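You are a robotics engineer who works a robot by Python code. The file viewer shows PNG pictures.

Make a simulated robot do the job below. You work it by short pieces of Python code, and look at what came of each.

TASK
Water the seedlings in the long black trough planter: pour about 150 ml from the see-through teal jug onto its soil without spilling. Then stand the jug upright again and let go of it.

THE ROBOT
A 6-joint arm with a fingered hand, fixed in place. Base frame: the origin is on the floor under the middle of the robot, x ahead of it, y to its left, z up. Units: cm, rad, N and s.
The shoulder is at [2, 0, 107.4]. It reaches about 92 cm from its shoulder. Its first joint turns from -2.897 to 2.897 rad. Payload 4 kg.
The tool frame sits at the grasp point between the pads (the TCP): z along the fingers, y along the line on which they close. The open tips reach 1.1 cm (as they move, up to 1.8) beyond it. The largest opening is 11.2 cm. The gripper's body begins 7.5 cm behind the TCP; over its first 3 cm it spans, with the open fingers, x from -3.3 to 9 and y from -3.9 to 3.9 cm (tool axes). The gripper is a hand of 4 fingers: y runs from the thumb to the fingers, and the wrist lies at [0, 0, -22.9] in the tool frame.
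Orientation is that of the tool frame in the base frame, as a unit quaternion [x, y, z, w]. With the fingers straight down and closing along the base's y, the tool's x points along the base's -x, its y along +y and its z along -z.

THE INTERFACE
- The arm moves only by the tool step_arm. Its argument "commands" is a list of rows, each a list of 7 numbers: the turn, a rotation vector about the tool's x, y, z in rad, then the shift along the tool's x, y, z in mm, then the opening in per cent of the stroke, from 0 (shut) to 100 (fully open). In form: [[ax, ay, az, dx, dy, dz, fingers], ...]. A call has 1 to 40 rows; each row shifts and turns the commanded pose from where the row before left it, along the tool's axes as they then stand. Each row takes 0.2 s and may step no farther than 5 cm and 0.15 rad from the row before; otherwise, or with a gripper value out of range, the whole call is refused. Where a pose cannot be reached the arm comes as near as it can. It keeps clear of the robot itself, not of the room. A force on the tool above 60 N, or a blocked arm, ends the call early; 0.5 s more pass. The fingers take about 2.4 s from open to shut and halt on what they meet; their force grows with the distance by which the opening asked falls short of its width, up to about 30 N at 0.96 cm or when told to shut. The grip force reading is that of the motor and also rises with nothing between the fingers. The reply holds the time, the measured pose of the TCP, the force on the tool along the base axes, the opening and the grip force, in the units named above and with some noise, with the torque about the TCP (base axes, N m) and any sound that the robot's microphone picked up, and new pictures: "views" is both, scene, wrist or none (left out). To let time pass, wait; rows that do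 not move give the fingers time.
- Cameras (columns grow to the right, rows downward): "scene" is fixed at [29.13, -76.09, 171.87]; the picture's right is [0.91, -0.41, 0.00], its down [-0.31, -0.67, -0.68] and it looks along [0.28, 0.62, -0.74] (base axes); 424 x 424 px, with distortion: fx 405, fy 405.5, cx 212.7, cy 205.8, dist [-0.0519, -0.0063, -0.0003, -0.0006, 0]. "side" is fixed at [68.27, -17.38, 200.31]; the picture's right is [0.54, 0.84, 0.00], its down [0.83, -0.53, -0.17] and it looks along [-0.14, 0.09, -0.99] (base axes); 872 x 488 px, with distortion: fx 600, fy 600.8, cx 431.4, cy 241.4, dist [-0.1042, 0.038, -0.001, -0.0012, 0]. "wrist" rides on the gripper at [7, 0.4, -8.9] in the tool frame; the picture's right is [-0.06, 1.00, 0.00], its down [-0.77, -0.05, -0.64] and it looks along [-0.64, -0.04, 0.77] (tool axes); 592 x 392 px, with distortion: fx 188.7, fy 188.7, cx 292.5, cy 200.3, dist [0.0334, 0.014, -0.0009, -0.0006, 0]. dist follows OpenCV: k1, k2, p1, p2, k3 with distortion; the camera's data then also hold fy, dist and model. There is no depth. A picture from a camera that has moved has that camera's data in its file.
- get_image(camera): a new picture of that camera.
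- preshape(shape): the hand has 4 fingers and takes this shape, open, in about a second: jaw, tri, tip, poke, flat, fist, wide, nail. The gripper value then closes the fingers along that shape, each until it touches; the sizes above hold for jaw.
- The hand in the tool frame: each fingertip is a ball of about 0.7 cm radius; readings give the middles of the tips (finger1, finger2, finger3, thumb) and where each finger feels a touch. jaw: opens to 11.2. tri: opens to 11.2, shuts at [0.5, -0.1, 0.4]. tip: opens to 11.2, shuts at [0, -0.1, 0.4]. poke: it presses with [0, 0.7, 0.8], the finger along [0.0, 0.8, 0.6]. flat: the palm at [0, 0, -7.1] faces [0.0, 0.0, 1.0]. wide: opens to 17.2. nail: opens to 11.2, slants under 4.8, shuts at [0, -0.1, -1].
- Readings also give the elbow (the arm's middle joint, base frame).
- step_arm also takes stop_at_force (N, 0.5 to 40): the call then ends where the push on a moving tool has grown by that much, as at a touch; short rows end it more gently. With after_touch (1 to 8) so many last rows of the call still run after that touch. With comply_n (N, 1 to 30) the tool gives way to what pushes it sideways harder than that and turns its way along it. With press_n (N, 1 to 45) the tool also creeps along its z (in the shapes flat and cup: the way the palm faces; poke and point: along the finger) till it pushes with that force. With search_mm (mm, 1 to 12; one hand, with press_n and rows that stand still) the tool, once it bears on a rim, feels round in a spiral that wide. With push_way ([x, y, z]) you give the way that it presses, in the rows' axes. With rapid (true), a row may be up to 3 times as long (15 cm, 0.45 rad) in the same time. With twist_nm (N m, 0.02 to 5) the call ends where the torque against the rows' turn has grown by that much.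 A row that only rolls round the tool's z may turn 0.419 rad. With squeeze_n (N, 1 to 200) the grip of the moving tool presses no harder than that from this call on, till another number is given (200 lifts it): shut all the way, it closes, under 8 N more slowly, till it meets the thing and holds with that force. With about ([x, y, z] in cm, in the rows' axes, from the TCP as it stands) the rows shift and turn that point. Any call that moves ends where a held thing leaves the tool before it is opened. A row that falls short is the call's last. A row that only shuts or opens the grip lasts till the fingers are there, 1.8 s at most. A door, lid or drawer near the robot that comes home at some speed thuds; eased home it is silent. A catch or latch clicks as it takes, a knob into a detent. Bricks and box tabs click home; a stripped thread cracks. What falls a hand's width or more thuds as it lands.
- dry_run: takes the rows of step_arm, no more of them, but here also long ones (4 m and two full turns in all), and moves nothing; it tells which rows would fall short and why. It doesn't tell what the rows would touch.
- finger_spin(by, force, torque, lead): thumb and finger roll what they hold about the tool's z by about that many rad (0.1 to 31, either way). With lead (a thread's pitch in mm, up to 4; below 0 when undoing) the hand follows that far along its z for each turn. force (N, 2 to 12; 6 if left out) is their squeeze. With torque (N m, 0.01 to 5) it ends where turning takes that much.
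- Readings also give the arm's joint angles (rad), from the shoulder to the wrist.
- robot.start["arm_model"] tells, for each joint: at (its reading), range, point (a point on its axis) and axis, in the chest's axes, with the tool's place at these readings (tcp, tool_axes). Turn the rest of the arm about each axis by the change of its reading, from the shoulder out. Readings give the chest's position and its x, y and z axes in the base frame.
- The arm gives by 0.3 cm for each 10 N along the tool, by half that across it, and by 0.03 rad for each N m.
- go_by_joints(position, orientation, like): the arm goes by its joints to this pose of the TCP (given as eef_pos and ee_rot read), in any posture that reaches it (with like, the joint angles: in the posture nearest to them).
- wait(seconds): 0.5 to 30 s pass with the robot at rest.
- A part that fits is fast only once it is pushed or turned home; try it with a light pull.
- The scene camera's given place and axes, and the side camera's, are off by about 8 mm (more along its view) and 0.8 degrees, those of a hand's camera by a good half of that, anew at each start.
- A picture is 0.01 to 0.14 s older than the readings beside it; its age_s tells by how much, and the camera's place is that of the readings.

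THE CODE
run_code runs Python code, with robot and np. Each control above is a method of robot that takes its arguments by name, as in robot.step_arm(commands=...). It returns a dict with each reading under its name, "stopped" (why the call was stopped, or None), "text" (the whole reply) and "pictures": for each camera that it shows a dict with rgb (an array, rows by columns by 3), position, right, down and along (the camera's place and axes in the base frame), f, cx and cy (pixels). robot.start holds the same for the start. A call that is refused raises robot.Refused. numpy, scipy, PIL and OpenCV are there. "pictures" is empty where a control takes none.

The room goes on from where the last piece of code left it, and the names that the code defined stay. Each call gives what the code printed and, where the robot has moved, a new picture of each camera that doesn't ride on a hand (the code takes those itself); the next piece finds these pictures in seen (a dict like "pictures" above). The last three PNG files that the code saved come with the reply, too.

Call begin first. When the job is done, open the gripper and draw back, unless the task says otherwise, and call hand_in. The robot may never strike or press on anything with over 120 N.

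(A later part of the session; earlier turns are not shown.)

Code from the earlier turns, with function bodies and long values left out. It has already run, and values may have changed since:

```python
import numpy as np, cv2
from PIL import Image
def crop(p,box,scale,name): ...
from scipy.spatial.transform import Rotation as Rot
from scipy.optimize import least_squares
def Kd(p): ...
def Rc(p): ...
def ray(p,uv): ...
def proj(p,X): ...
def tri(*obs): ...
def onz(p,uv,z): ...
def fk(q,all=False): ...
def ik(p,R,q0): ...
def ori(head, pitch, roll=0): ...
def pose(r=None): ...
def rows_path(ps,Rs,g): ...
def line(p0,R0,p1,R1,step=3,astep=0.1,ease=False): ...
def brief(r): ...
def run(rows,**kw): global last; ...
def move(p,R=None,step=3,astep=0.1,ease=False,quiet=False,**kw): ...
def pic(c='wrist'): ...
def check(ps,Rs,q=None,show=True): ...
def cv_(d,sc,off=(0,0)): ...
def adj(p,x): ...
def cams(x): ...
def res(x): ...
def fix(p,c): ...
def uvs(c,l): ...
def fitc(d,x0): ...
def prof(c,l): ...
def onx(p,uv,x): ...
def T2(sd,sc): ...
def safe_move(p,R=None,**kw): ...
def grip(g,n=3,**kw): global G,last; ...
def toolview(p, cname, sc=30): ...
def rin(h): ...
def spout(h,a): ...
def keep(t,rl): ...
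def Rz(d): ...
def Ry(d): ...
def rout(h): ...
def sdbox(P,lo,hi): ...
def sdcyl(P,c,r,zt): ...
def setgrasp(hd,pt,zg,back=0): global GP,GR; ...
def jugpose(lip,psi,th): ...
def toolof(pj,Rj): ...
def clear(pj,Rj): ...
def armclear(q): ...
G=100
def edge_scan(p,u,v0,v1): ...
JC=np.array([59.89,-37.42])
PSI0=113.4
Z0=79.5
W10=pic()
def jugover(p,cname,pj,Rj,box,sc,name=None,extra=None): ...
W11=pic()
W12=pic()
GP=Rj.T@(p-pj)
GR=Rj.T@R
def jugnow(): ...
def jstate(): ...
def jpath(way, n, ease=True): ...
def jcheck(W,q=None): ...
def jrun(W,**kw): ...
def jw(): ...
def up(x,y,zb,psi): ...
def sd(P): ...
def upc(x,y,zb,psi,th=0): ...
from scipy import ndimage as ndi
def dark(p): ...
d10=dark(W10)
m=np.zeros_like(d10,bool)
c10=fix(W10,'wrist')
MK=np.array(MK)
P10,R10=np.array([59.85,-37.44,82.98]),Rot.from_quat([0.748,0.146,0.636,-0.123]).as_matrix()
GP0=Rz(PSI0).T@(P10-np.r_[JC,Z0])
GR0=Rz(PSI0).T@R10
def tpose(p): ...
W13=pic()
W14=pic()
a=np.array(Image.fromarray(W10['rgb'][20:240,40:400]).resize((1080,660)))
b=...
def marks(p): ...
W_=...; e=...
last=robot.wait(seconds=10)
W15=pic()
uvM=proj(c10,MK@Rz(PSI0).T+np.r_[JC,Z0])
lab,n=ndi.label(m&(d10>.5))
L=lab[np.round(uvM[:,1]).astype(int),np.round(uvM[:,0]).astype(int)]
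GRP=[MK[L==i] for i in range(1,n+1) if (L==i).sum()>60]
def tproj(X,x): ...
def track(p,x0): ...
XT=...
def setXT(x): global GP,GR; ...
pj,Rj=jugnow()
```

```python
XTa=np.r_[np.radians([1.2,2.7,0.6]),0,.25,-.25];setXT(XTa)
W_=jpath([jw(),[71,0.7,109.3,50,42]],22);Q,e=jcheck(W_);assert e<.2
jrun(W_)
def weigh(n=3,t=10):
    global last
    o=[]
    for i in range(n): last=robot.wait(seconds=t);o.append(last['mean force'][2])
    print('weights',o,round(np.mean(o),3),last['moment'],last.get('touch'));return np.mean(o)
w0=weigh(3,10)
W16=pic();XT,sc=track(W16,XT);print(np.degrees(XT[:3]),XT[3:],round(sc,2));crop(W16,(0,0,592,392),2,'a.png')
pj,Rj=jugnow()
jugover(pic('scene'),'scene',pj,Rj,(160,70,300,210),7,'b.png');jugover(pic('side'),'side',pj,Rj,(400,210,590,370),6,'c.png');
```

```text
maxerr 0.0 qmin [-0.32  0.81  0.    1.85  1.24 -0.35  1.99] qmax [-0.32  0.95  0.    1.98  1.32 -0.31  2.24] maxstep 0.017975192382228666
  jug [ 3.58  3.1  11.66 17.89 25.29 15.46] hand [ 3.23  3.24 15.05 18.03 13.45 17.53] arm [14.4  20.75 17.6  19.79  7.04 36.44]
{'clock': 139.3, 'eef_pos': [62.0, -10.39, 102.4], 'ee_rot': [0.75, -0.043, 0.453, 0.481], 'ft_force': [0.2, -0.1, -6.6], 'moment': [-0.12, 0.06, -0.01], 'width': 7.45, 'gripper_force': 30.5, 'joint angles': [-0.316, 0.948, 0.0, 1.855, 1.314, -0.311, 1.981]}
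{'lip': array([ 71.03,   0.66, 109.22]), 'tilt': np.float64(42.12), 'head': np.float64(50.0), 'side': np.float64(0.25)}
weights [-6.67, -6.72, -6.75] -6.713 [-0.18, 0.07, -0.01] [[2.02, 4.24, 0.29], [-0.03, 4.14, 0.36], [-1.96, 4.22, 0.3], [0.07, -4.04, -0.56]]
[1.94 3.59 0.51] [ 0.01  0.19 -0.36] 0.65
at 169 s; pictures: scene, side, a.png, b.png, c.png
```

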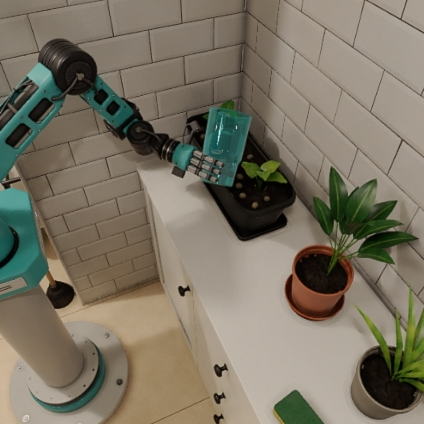

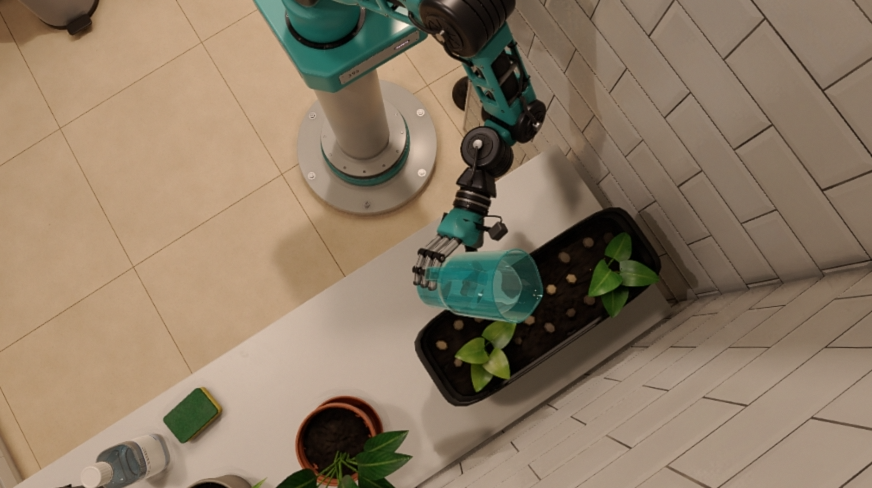

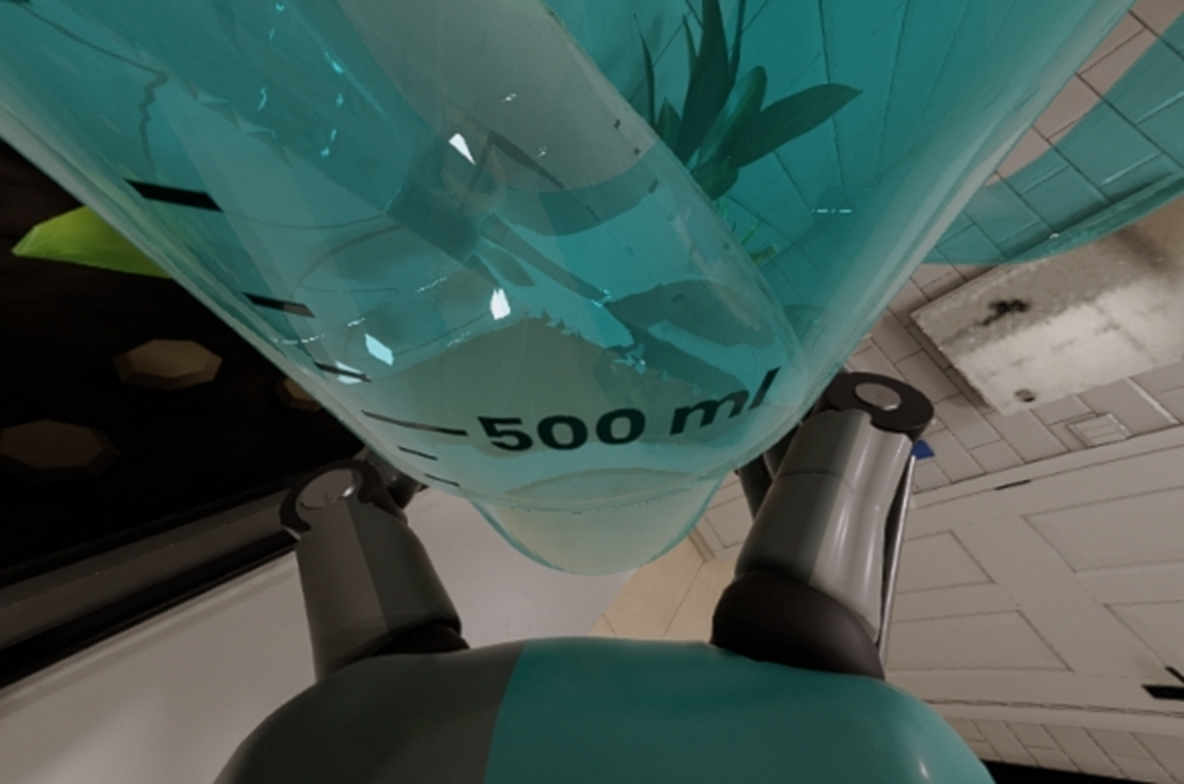

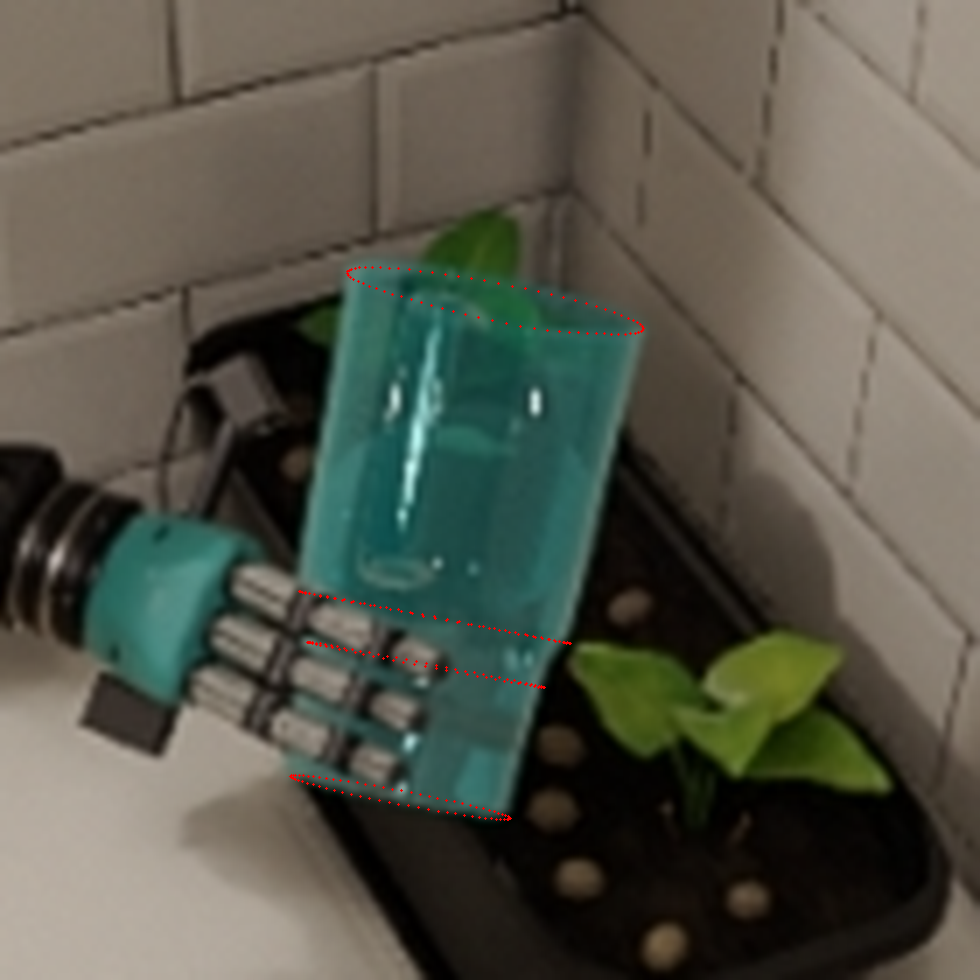

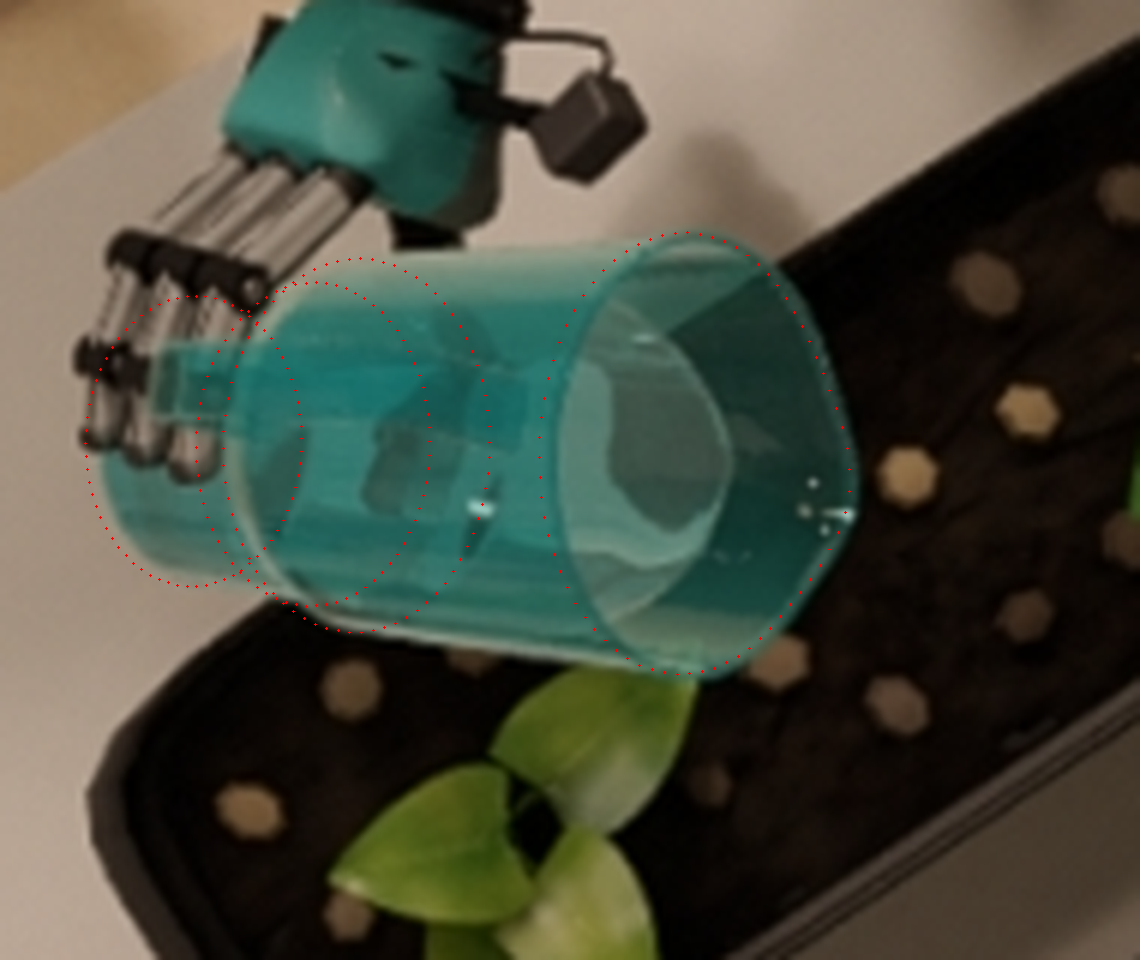

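```python
def lipat(th): return [np.interp(th,[42,50],[71,71.8]),np.interp(th,[42,50],[.7,1.5]),np.interp(th,[42,50,62,68],[109.3,106.4,104,103.3]),50,th]
def tilt(th,n,hold=0,ease=True,**kw):
    w0_=jw();ts=np.linspace(0,1,n+1)
    if ease: ts=(1-np.cos(np.pi*ts))/2
    W=np.array([lipat(w0_[4]+(th-w0_[4])*t) for t in ts]);W+=np.outer(1-ts,w0_-W[0])
    TP=[toolof(*jugpose(w[:3],w[3],w[4])) for w in W];TP[0]=pose()
    run(rows_path([t[0] for t in TP],[t[1] for t in TP],G)+[[0,0,0,0,0,0,G]]*hold,**kw)
    print(last['clock'],jstate(),last.get('mean force'),last['width'])
Q,e=jcheck(np.array([lipat(t) for t in range(42,69,2)]));print(Q[-1]);assert e<.3
tilt(48,10,hold=5)
Da=pic('side')
tilt(57,12,hold=2)
Db=pic('side');Sb=pic('scene')
tilt(47,5)
w1=weigh(2,10);print('poured ml',(w1-w0)/9.81*1000)
crop(Da,(400,220,600,370),5,'a.png');crop(Db,(400,220,600,370),5,'b.png');crop(Sb,(160,80,300,220),7,'c.png')
```

```text
maxerr 0.0 qmin [-0.33  0.95  0.    1.82  1.32 -0.31  1.59] qmax [-0.32  1.    0.    1.85  1.42 -0.3   1.99] maxstep 0.035104210405699554
  jug [ 2.91  1.95  7.76 17.02 23.56 15.09] hand [ 1.85  3.24 12.64 16.65 13.   17.53] arm [13.23 20.3  16.81 18.25  6.51 36.44]
[-0.32  1.    0.    1.82  1.42 -0.31  1.59]
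172.4 {'lip': array([ 71.6 ,   1.17, 107.17]), 'tilt': np.float64(47.69), 'head': np.float64(49.9), 'side': np.float64(-0.29)} [0.16, -0.21, -6.74] 7.44
175.3 {'lip': array([ 71.82,   1.44, 105.04]), 'tilt': np.float64(57.19), 'head': np.float64(49.9), 'side': np.float64(0.21)} [-0.34, 0.42, -6.25] 7.44
176.9 {'lip': array([ 71.57,   1.25, 107.41]), 'tilt': np.float64(47.37), 'head': np.float64(49.9), 'side': np.float64(0.06)} None 7.44
weights [-6.32, -6.39] -6.355 [-0.17, 0.1, 0.02] [[1.88, 4.23, 0.3], [0.0, 4.18, 0.38], [-1.95, 4.11, 0.27], [-0.02, -4.08, -0.73]]
poured ml 36.527353041114516
at 197 s; pictures: scene, side, a.png, b.png, c.png
```

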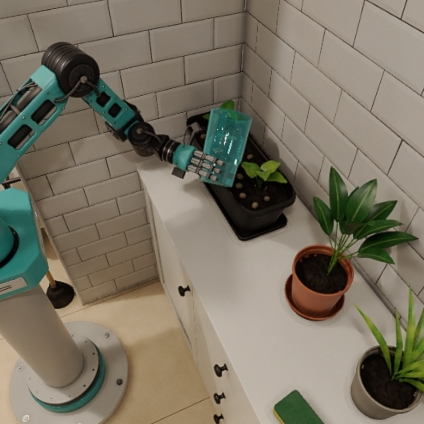

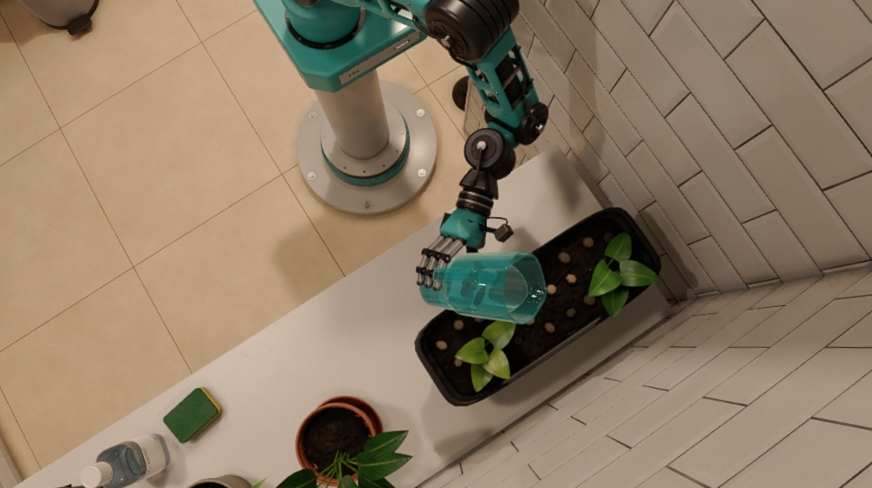

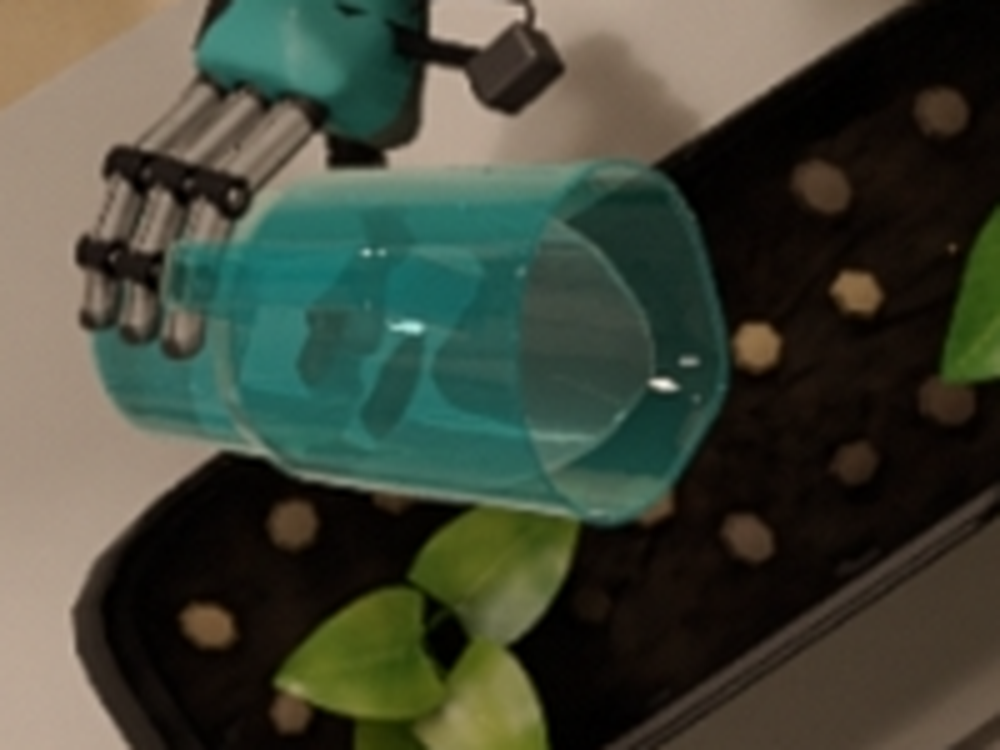

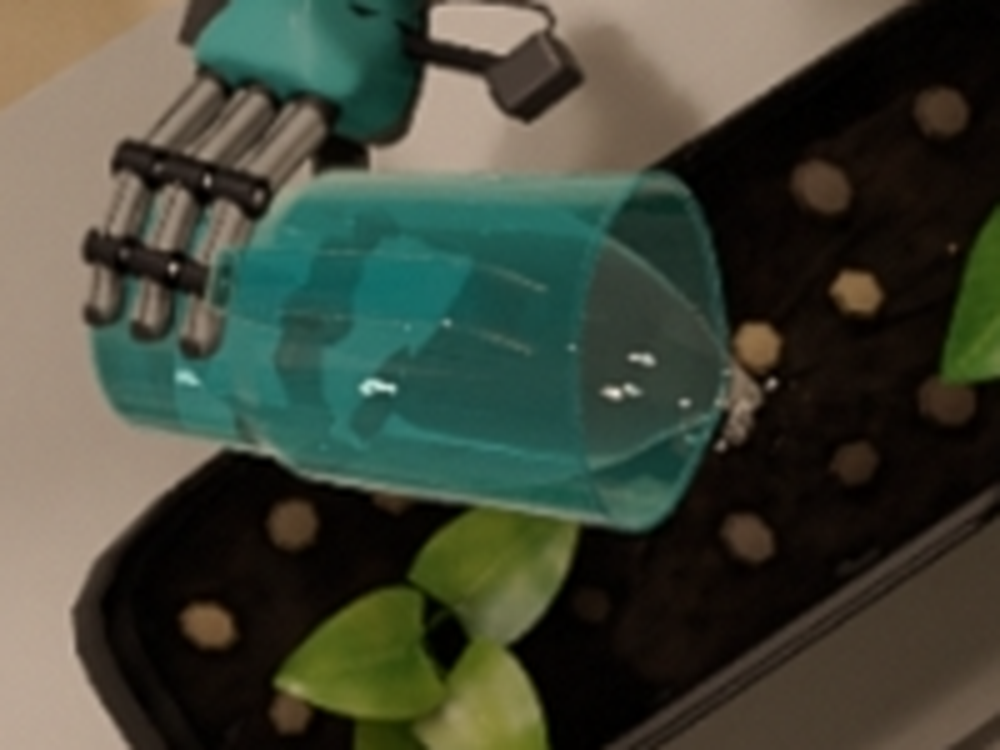

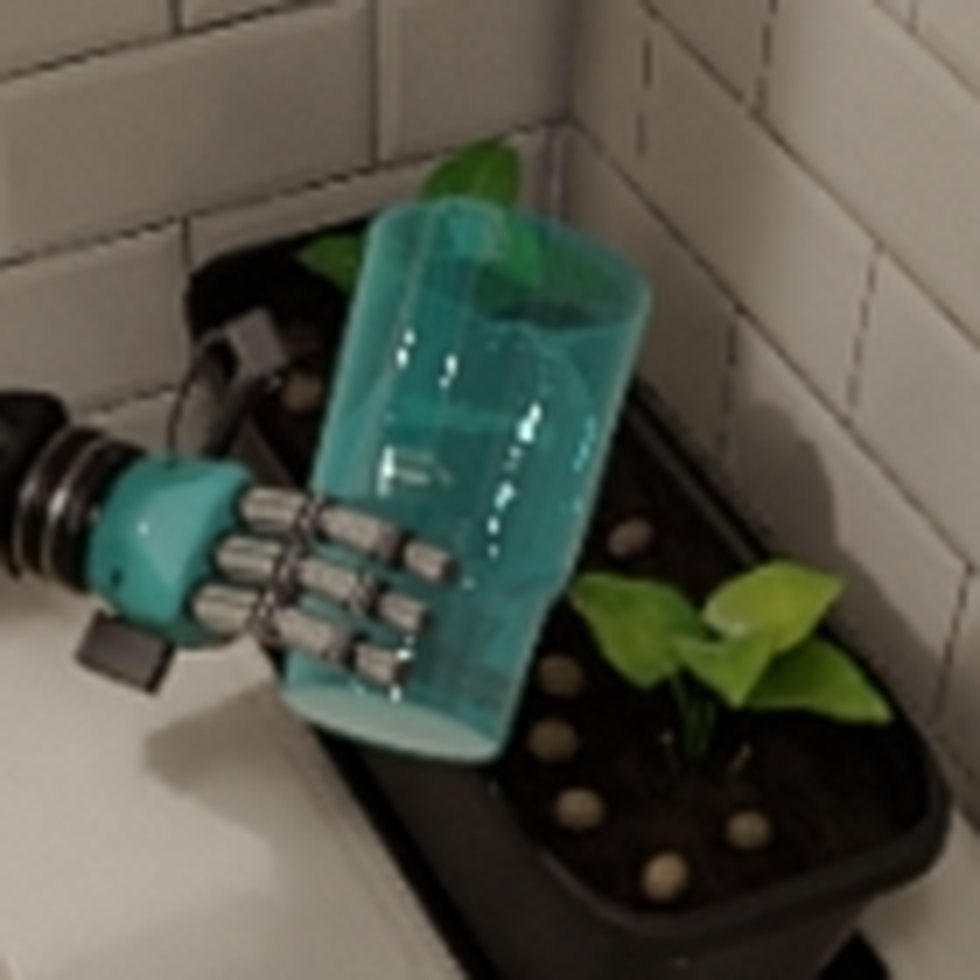

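```python
W17=pic();XT,sc=track(W17,XT);print(np.degrees(XT[:3]),XT[3:],round(sc,2))
TH=np.arange(40,72.1,1);KP=np.array([keep(t,6.1) for t in TH])*0.985
def prof_t(th0,th,n,hold,extra,back=47,nb=5):
    t=np.arange(0,n*.2+hold*.2+extra+nb*.2+.5,.01);T1=n*.2;T2=T1+hold*.2+extra
    return np.where(t<T1,th0+(th-th0)*(1-np.cos(np.pi*t/T1))/2,np.where(t<T2,th,th+(back-th)*(1-np.cos(np.pi*np.clip((t-T2)/(nb*.2),0,1)))/2))
def sim(V,ths,k,pw,off):
    V0=V
    for a in ths: V-=.01*k*(max(0,V-np.interp(a-off,TH,KP))/100)**pw
    return V0-V
from scipy.optimize import brentq
p1=prof_t(47.7,57.2,12,2,0.65)
MODELS=[]
for pw in(1.5,2.3):
    for off in(-1,0,1.5,2.8):
        try:k=brentq(lambda k:sim(607,p1,k,pw,off)-36.5,1,5000)
        except Exception: continue
        MODELS.append((k,pw,off));print(pw,off,round(k,1),[round(sim(570.5,prof_t(47.4,th,12,h,.65),k,pw,off)) for th,h in[(60,6),(60.5,8),(61,6),(61,10),(62,6)]])
pj,Rj=jugnow();jugover(pic('side'),'side',pj,Rj,(400,210,590,370),6,'c.png');
```

```text
[1.93 3.36 0.33] [-0.01  0.2  -0.39] 0.64
1.5 -1 15.3 [61, 74, 74, 87, 89]
1.5 0 22.8 [62, 75, 77, 89, 94]
1.5 1.5 50.8 [63, 77, 82, 91, 102]
1.5 2.8 178.7 [62, 74, 84, 87, 106]
2.3 -1 15.4 [65, 80, 84, 95, 104]
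2.3 0 27.6 [65, 80, 86, 95, 108]
2.3 1.5 91.2 [65, 79, 87, 93, 110]
2.3 2.8 654.3 [61, 74, 84, 86, 107]
at 197 s; pictures: c.png
```

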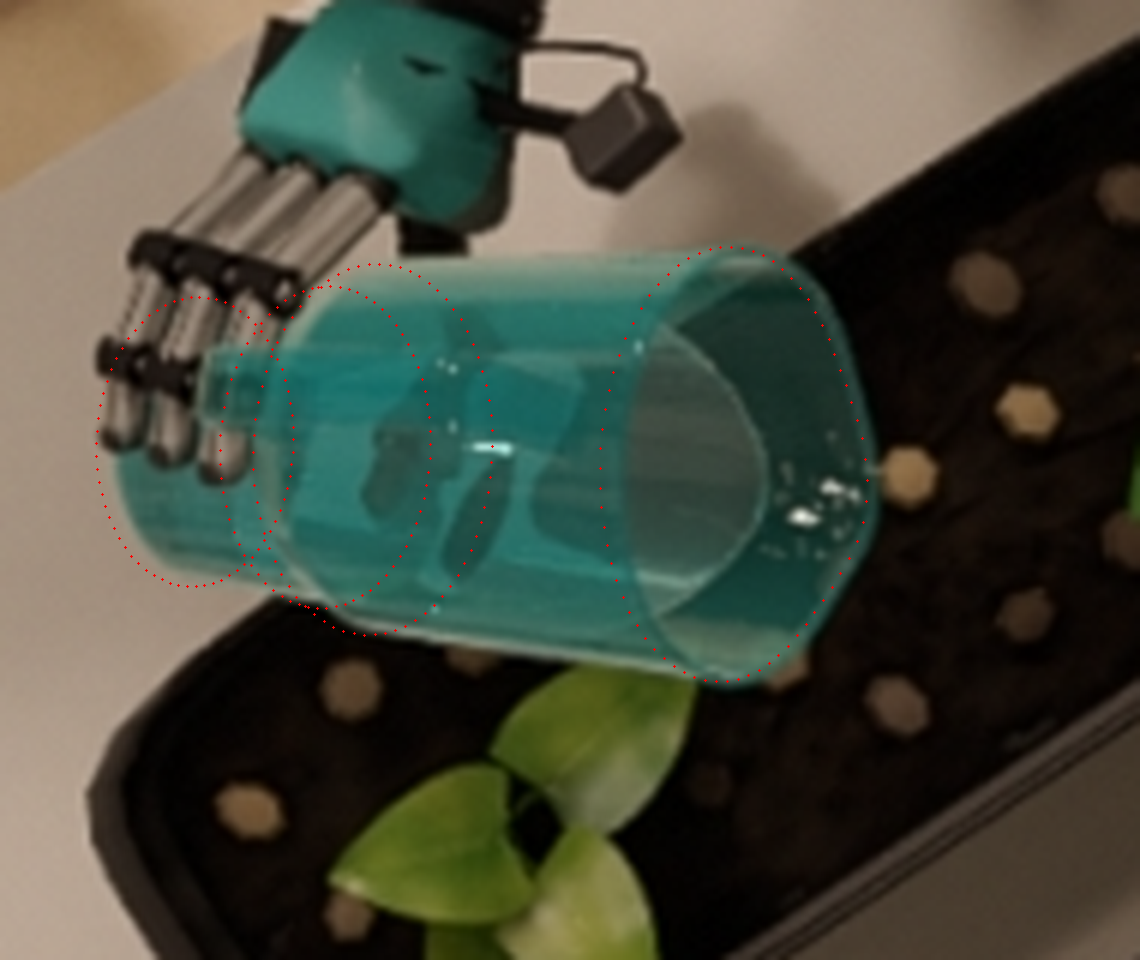

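```python
tilt(60.5,12,hold=8);th2=jstate()['tilt']
Db=pic('side');Sb=pic('scene')
tilt(48,5)
w2=weigh(2,10);print('poured ml',(w2-w0)/9.81*1000)
crop(Db,(400,220,600,370),5,'b.png');crop(Sb,(160,80,300,220),7,'c.png')
```

```text
201.0 {'lip': array([ 71.81,   1.49, 104.38]), 'tilt': np.float64(60.12), 'head': np.float64(50.2), 'side': np.float64(-0.15)} [0.07, 0.07, -5.76] 7.42
202.5 {'lip': array([ 71.52,   1.33, 107.14]), 'tilt': np.float64(48.13), 'head': np.float64(50.1), 'side': np.float64(0.11)} None 7.43
weights [-5.61, -5.61] -5.61 [-0.14, 0.08, 0.02] [[1.84, 4.22, 0.31], [-0.02, 4.23, 0.31], [-1.87, 4.1, 0.31], [0.06, -4.06, -0.71]]
poured ml 112.47026843357119
at 223 s; pictures: scene, side, b.png, c.png
```

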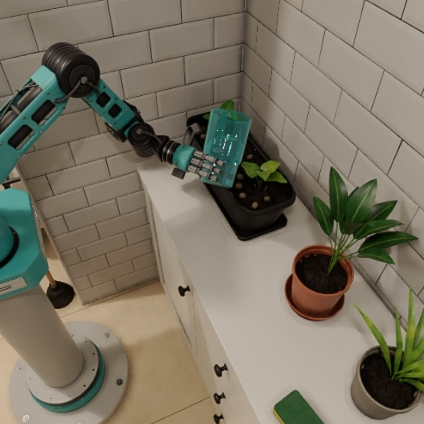

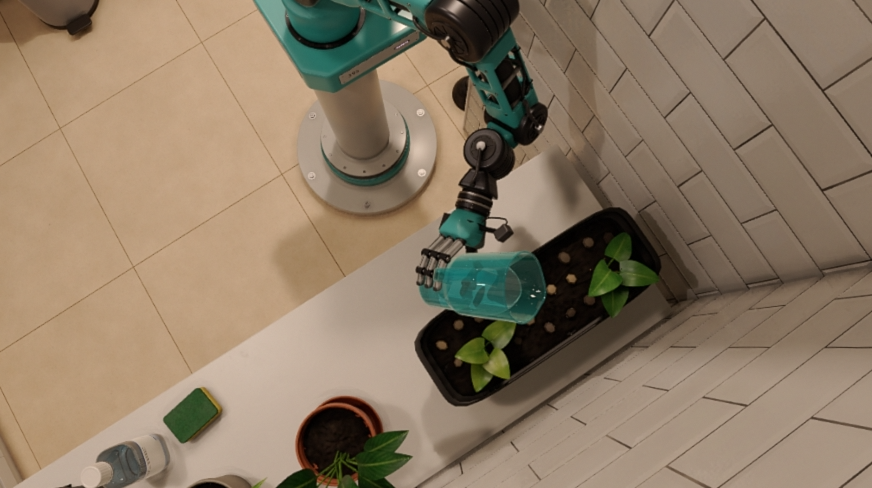

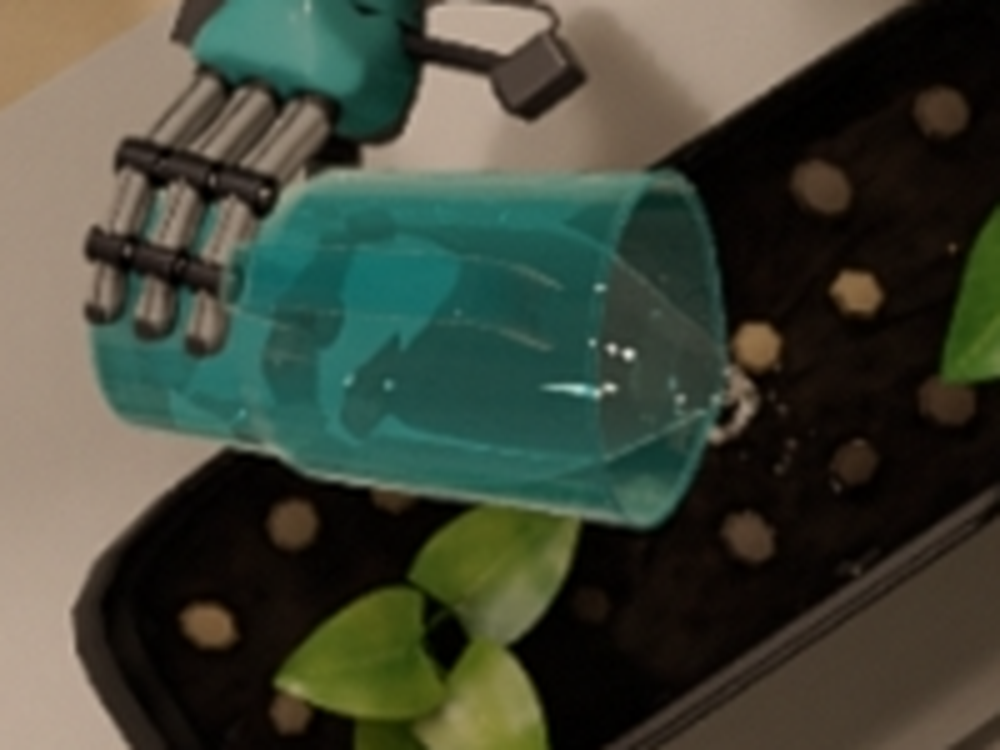

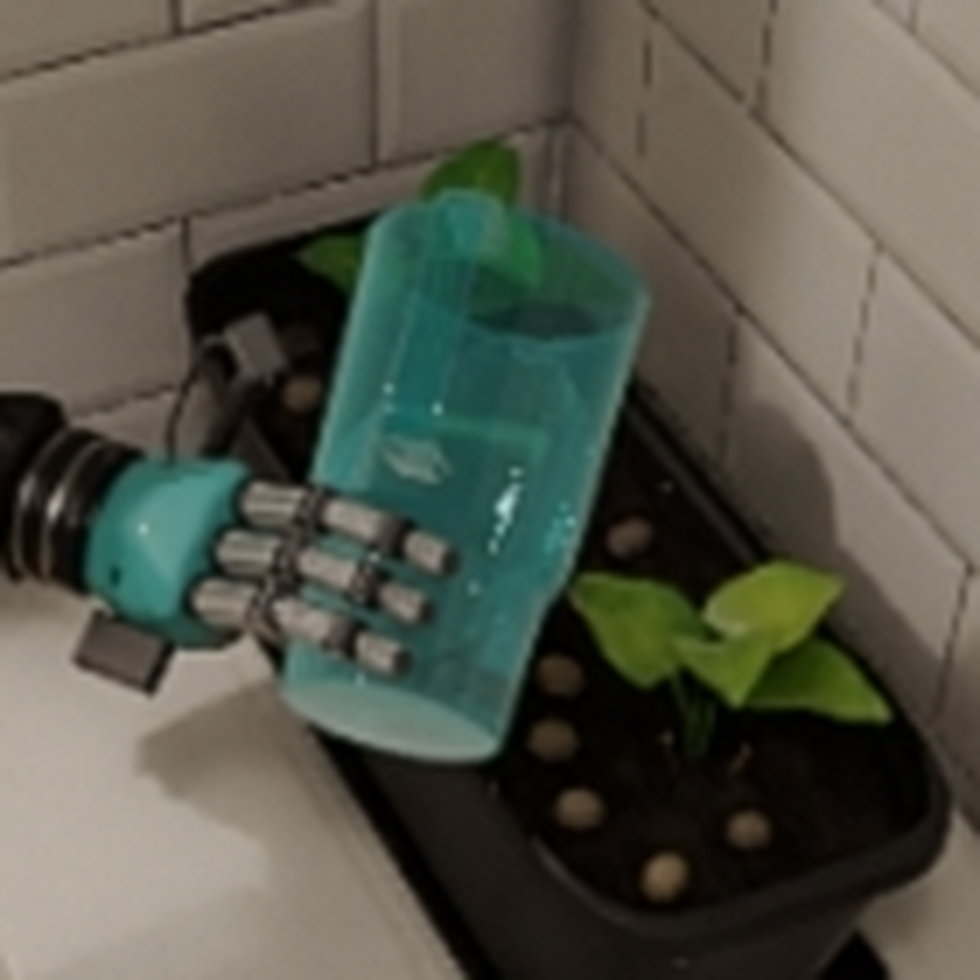

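```python
p2=prof_t(47.4,60.2,12,8,0.6,back=48);cand=[]
for pw in(1.5,2.3):
    o_=least_squares(lambda x:[(sim(607,p1,np.exp(x[0]),pw,x[1])-36.5)/4,(sim(570.5,p2,np.exp(x[0]),pw,x[1])-76)/4,x[1]/2],[3.2,0.])
    k,off=np.exp(o_.x[0]),o_.x[1]
    th=brentq(lambda th:sim(494.5,prof_t(48.1,th,12,4,.6,back=48),k,pw,off)-37.5,55,66);cand.append(th);print(pw,k,off,th)
th3=float(np.mean(cand));assert 59<th3<63
tilt(th3,12,hold=4)
Db=pic('side');Sb=pic('scene')
tilt(48,5)
w3=weigh(3,10);print('poured ml',(w3-w0)/9.81*1000)
crop(Db,(400,220,600,370),5,'b.png')
```

```text
1.5 29.131039549109833 0.30920817359481984 61.68515770570275
2.3 27.577347019431055 -0.07878317586032098 61.74838792119116
225.8 {'lip': array([ 71.83,   1.51, 104.01]), 'tilt': np.float64(61.45), 'head': np.float64(49.8), 'side': np.float64(-0.32)} [-0.11, -0.03, -5.05] 7.4
227.4 {'lip': array([ 71.66,   1.4 , 107.15]), 'tilt': np.float64(48.34), 'head': np.float64(49.9), 'side': np.float64(0.33)} None 7.4
weights [-5.24, -5.19, -5.28] -5.237 [-0.12, 0.05, -0.01] [[1.9, 4.23, 0.27], [0.0, 4.13, 0.32], [-1.82, 4.1, 0.31], [0.1, -4.1, -0.77]]
poured ml 150.52667346245326
at 257 s; pictures: scene, side, b.png
```

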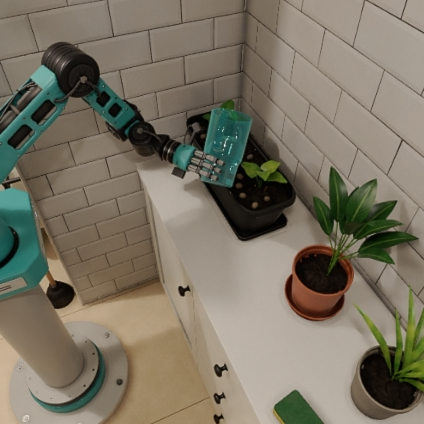

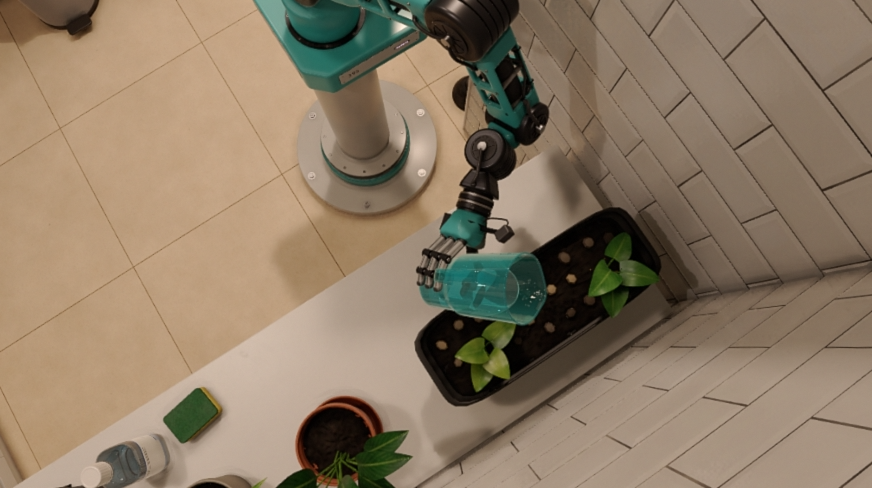

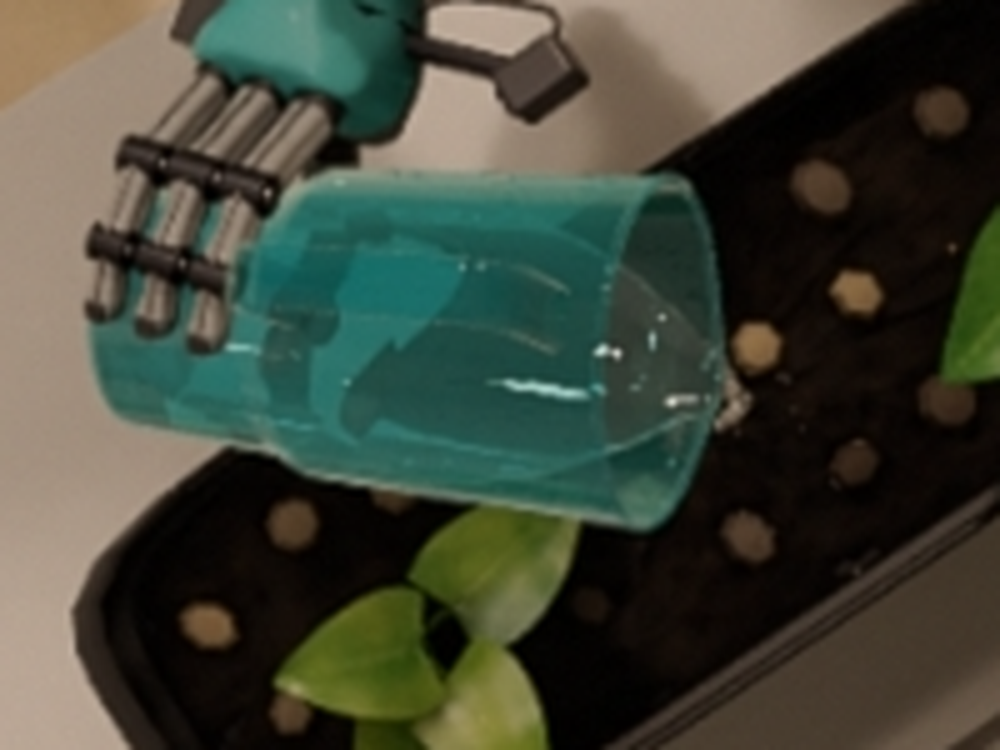

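```python
def seg(way,n):
    W_=jpath([jw()]+way,n);Q,e=jcheck(W_);assert e<.25
    jrun(W_);assert not last['stopped']
seg([[71,0.7,109.5,50,42],[68.3,-1,116,50,25],upc(62,-7,104,52)],38)
seg([upc(66,-8,106,75),upc(66,-10,106,96)],40)
seg([upc(63.5,-15,105.5,102),upc(60,-22,103,104)],28)
JP=np.array([58.3,-41.7]);PSIP=101.5
seg([upc(58.3,-36,91,102),upc(*JP,83,PSIP)],38)
last=robot.wait(seconds=3);print(last['mean force'],last['touch'])
W18=pic();XT,sc=track(W18,XT);print(np.degrees(XT[:3]),XT[3:],round(sc,2));crop(W18,(0,0,592,392),2,'a.png')
pj,Rj=jugnow();S18=pic('scene');D18=pic('side')
jugover(S18,'scene',pj,Rj,(205,240,325,360),8,'b.png');jugover(D18,'side',pj,Rj,(205,305,355,425),8,'c.png');
```

```text
maxerr 0.0 qmin [-0.33  0.74  0.    1.82  1.13 -0.36  1.89] qmax [-0.31  0.98  0.    1.96  1.35 -0.3   2.54] maxstep 0.02658732529584551
  jug [ 3.16  2.27  9.6  17.32 24.44 15.44] hand [ 2.26  3.23 13.66 17.06 12.85 17.53] arm [13.47 20.42 16.87 18.79  6.48 36.44]
{'clock': 265.1, 'eef_pos': [62.27, -6.99, 107.3], 'ee_rot': [0.73, -0.263, 0.59, 0.225], 'ft_force': [-0.6, 0.0, -5.2], 'moment': [0.0, -0.02, -0.02], 'width': 7.4, 'gripper_force': 30.0, 'joint angles': [-0.333, 0.74, 0.0, 1.955, 1.131, -0.365, 2.538]}
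{'lip': array([ 65.78,  -2.06, 121.91]), 'tilt': np.float64(0.27), 'head': np.float64(52.0), 'side': np.float64(-0.23)}
maxerr 0.0 qmin [-0.34  0.57  0.    1.96 -0.55 -0.82  1.07] qmax [ 0.35  0.74  0.    2.03  1.13 -0.36  2.54] maxstep 0.08571233521569913
  jug [ 9.57  5.08 15.4  24.37 28.47  9.27] hand [11.65  7.64 13.92 24.96 12.85 12.04] arm [20.24 22.62 21.33 26.65  7.2  25.5 ]
{'clock': 273.4, 'eef_pos': [66.18, -9.67, 109.42], 'ee_rot': [0.775, 0.031, 0.631, -0.013], 'ft_force': [-0.5, 0.5, -6.0], 'moment': [-0.01, -0.08, 0.0], 'width': 7.41, 'gripper_force': 29.8, 'joint angles': [0.354, 0.606, 0.0, 2.002, -0.562, -0.73, 1.063]}
{'lip': array([ 65.26,  -3.67, 124.02]), 'tilt': np.float64(0.29), 'head': np.float64(96.2), 'side': np.float64(-0.22)}
maxerr 0.0 qmin [ 0.35  0.61  0.    1.93 -1.09 -0.73  0.6 ] qmax [ 0.78  0.76  0.    2.01 -0.56 -0.42  1.07] maxstep 0.03552960804229954
  jug [ 8.76  5.89 17.14 23.5  30.62  4.38] hand [11.55  7.76 15.92 24.07 29.96  6.31] arm [22.76 23.11 31.33 27.14 29.71 23.17]
{'clock': 279.1, 'eef_pos': [60.28, -21.77, 106.44], 'ee_rot': [0.772, 0.079, 0.628, -0.058], 'ft_force': [0.1, 0.0, -5.6], 'moment': [0.01, -0.06, -0.01], 'width': 7.41, 'gripper_force': 29.7, 'joint angles': [0.778, 0.761, 0.0, 1.932, -1.089, -0.419, 0.606]}
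{'lip': array([ 58.63, -16.07, 121.1 ]), 'tilt': np.float64(0.39), 'head': np.float64(103.7), 'side': np.float64(-0.18)}
maxerr 0.0 qmin [ 0.78  0.76  0.    1.15 -1.19 -0.42  0.53] qmax [ 1.05  1.41  0.    1.93 -1.08 -0.18  0.65] maxstep 0.03537756155201355
  jug [ 7.13  9.94 30.01  3.5  42.97  2.42] hand [ 8.59 11.65 28.29  4.07 42.11  4.51] arm [25.86 30.18 44.42 10.48 41.69 23.27]
{'clock': 286.8, 'eef_pos': [58.44, -41.44, 86.44], 'ee_rot': [0.774, 0.067, 0.628, -0.045], 'ft_force': [-0.2, 0.4, -5.9], 'moment': [0.03, -0.01, 0.01], 'width': 7.35, 'gripper_force': 30.8, 'joint angles': [1.047, 1.401, 0.0, 1.155, -1.189, -0.178, 0.644]}
{'lip': array([ 57.02, -35.61, 101.07]), 'tilt': np.float64(0.08), 'head': np.float64(101.7), 'side': np.float64(-0.01)}
[-0.07, -0.08, -5.36] [[1.91, 4.24, 0.3], [0.02, 4.26, 0.34], [-1.9, 4.18, 0.31], [-0.06, -4.07, -0.84]]
[3.55 6.13 1.73] [ 0.04  0.15 -0.47] 0.55
at 290 s; pictures: scene, side, a.png, b.png, c.png
```

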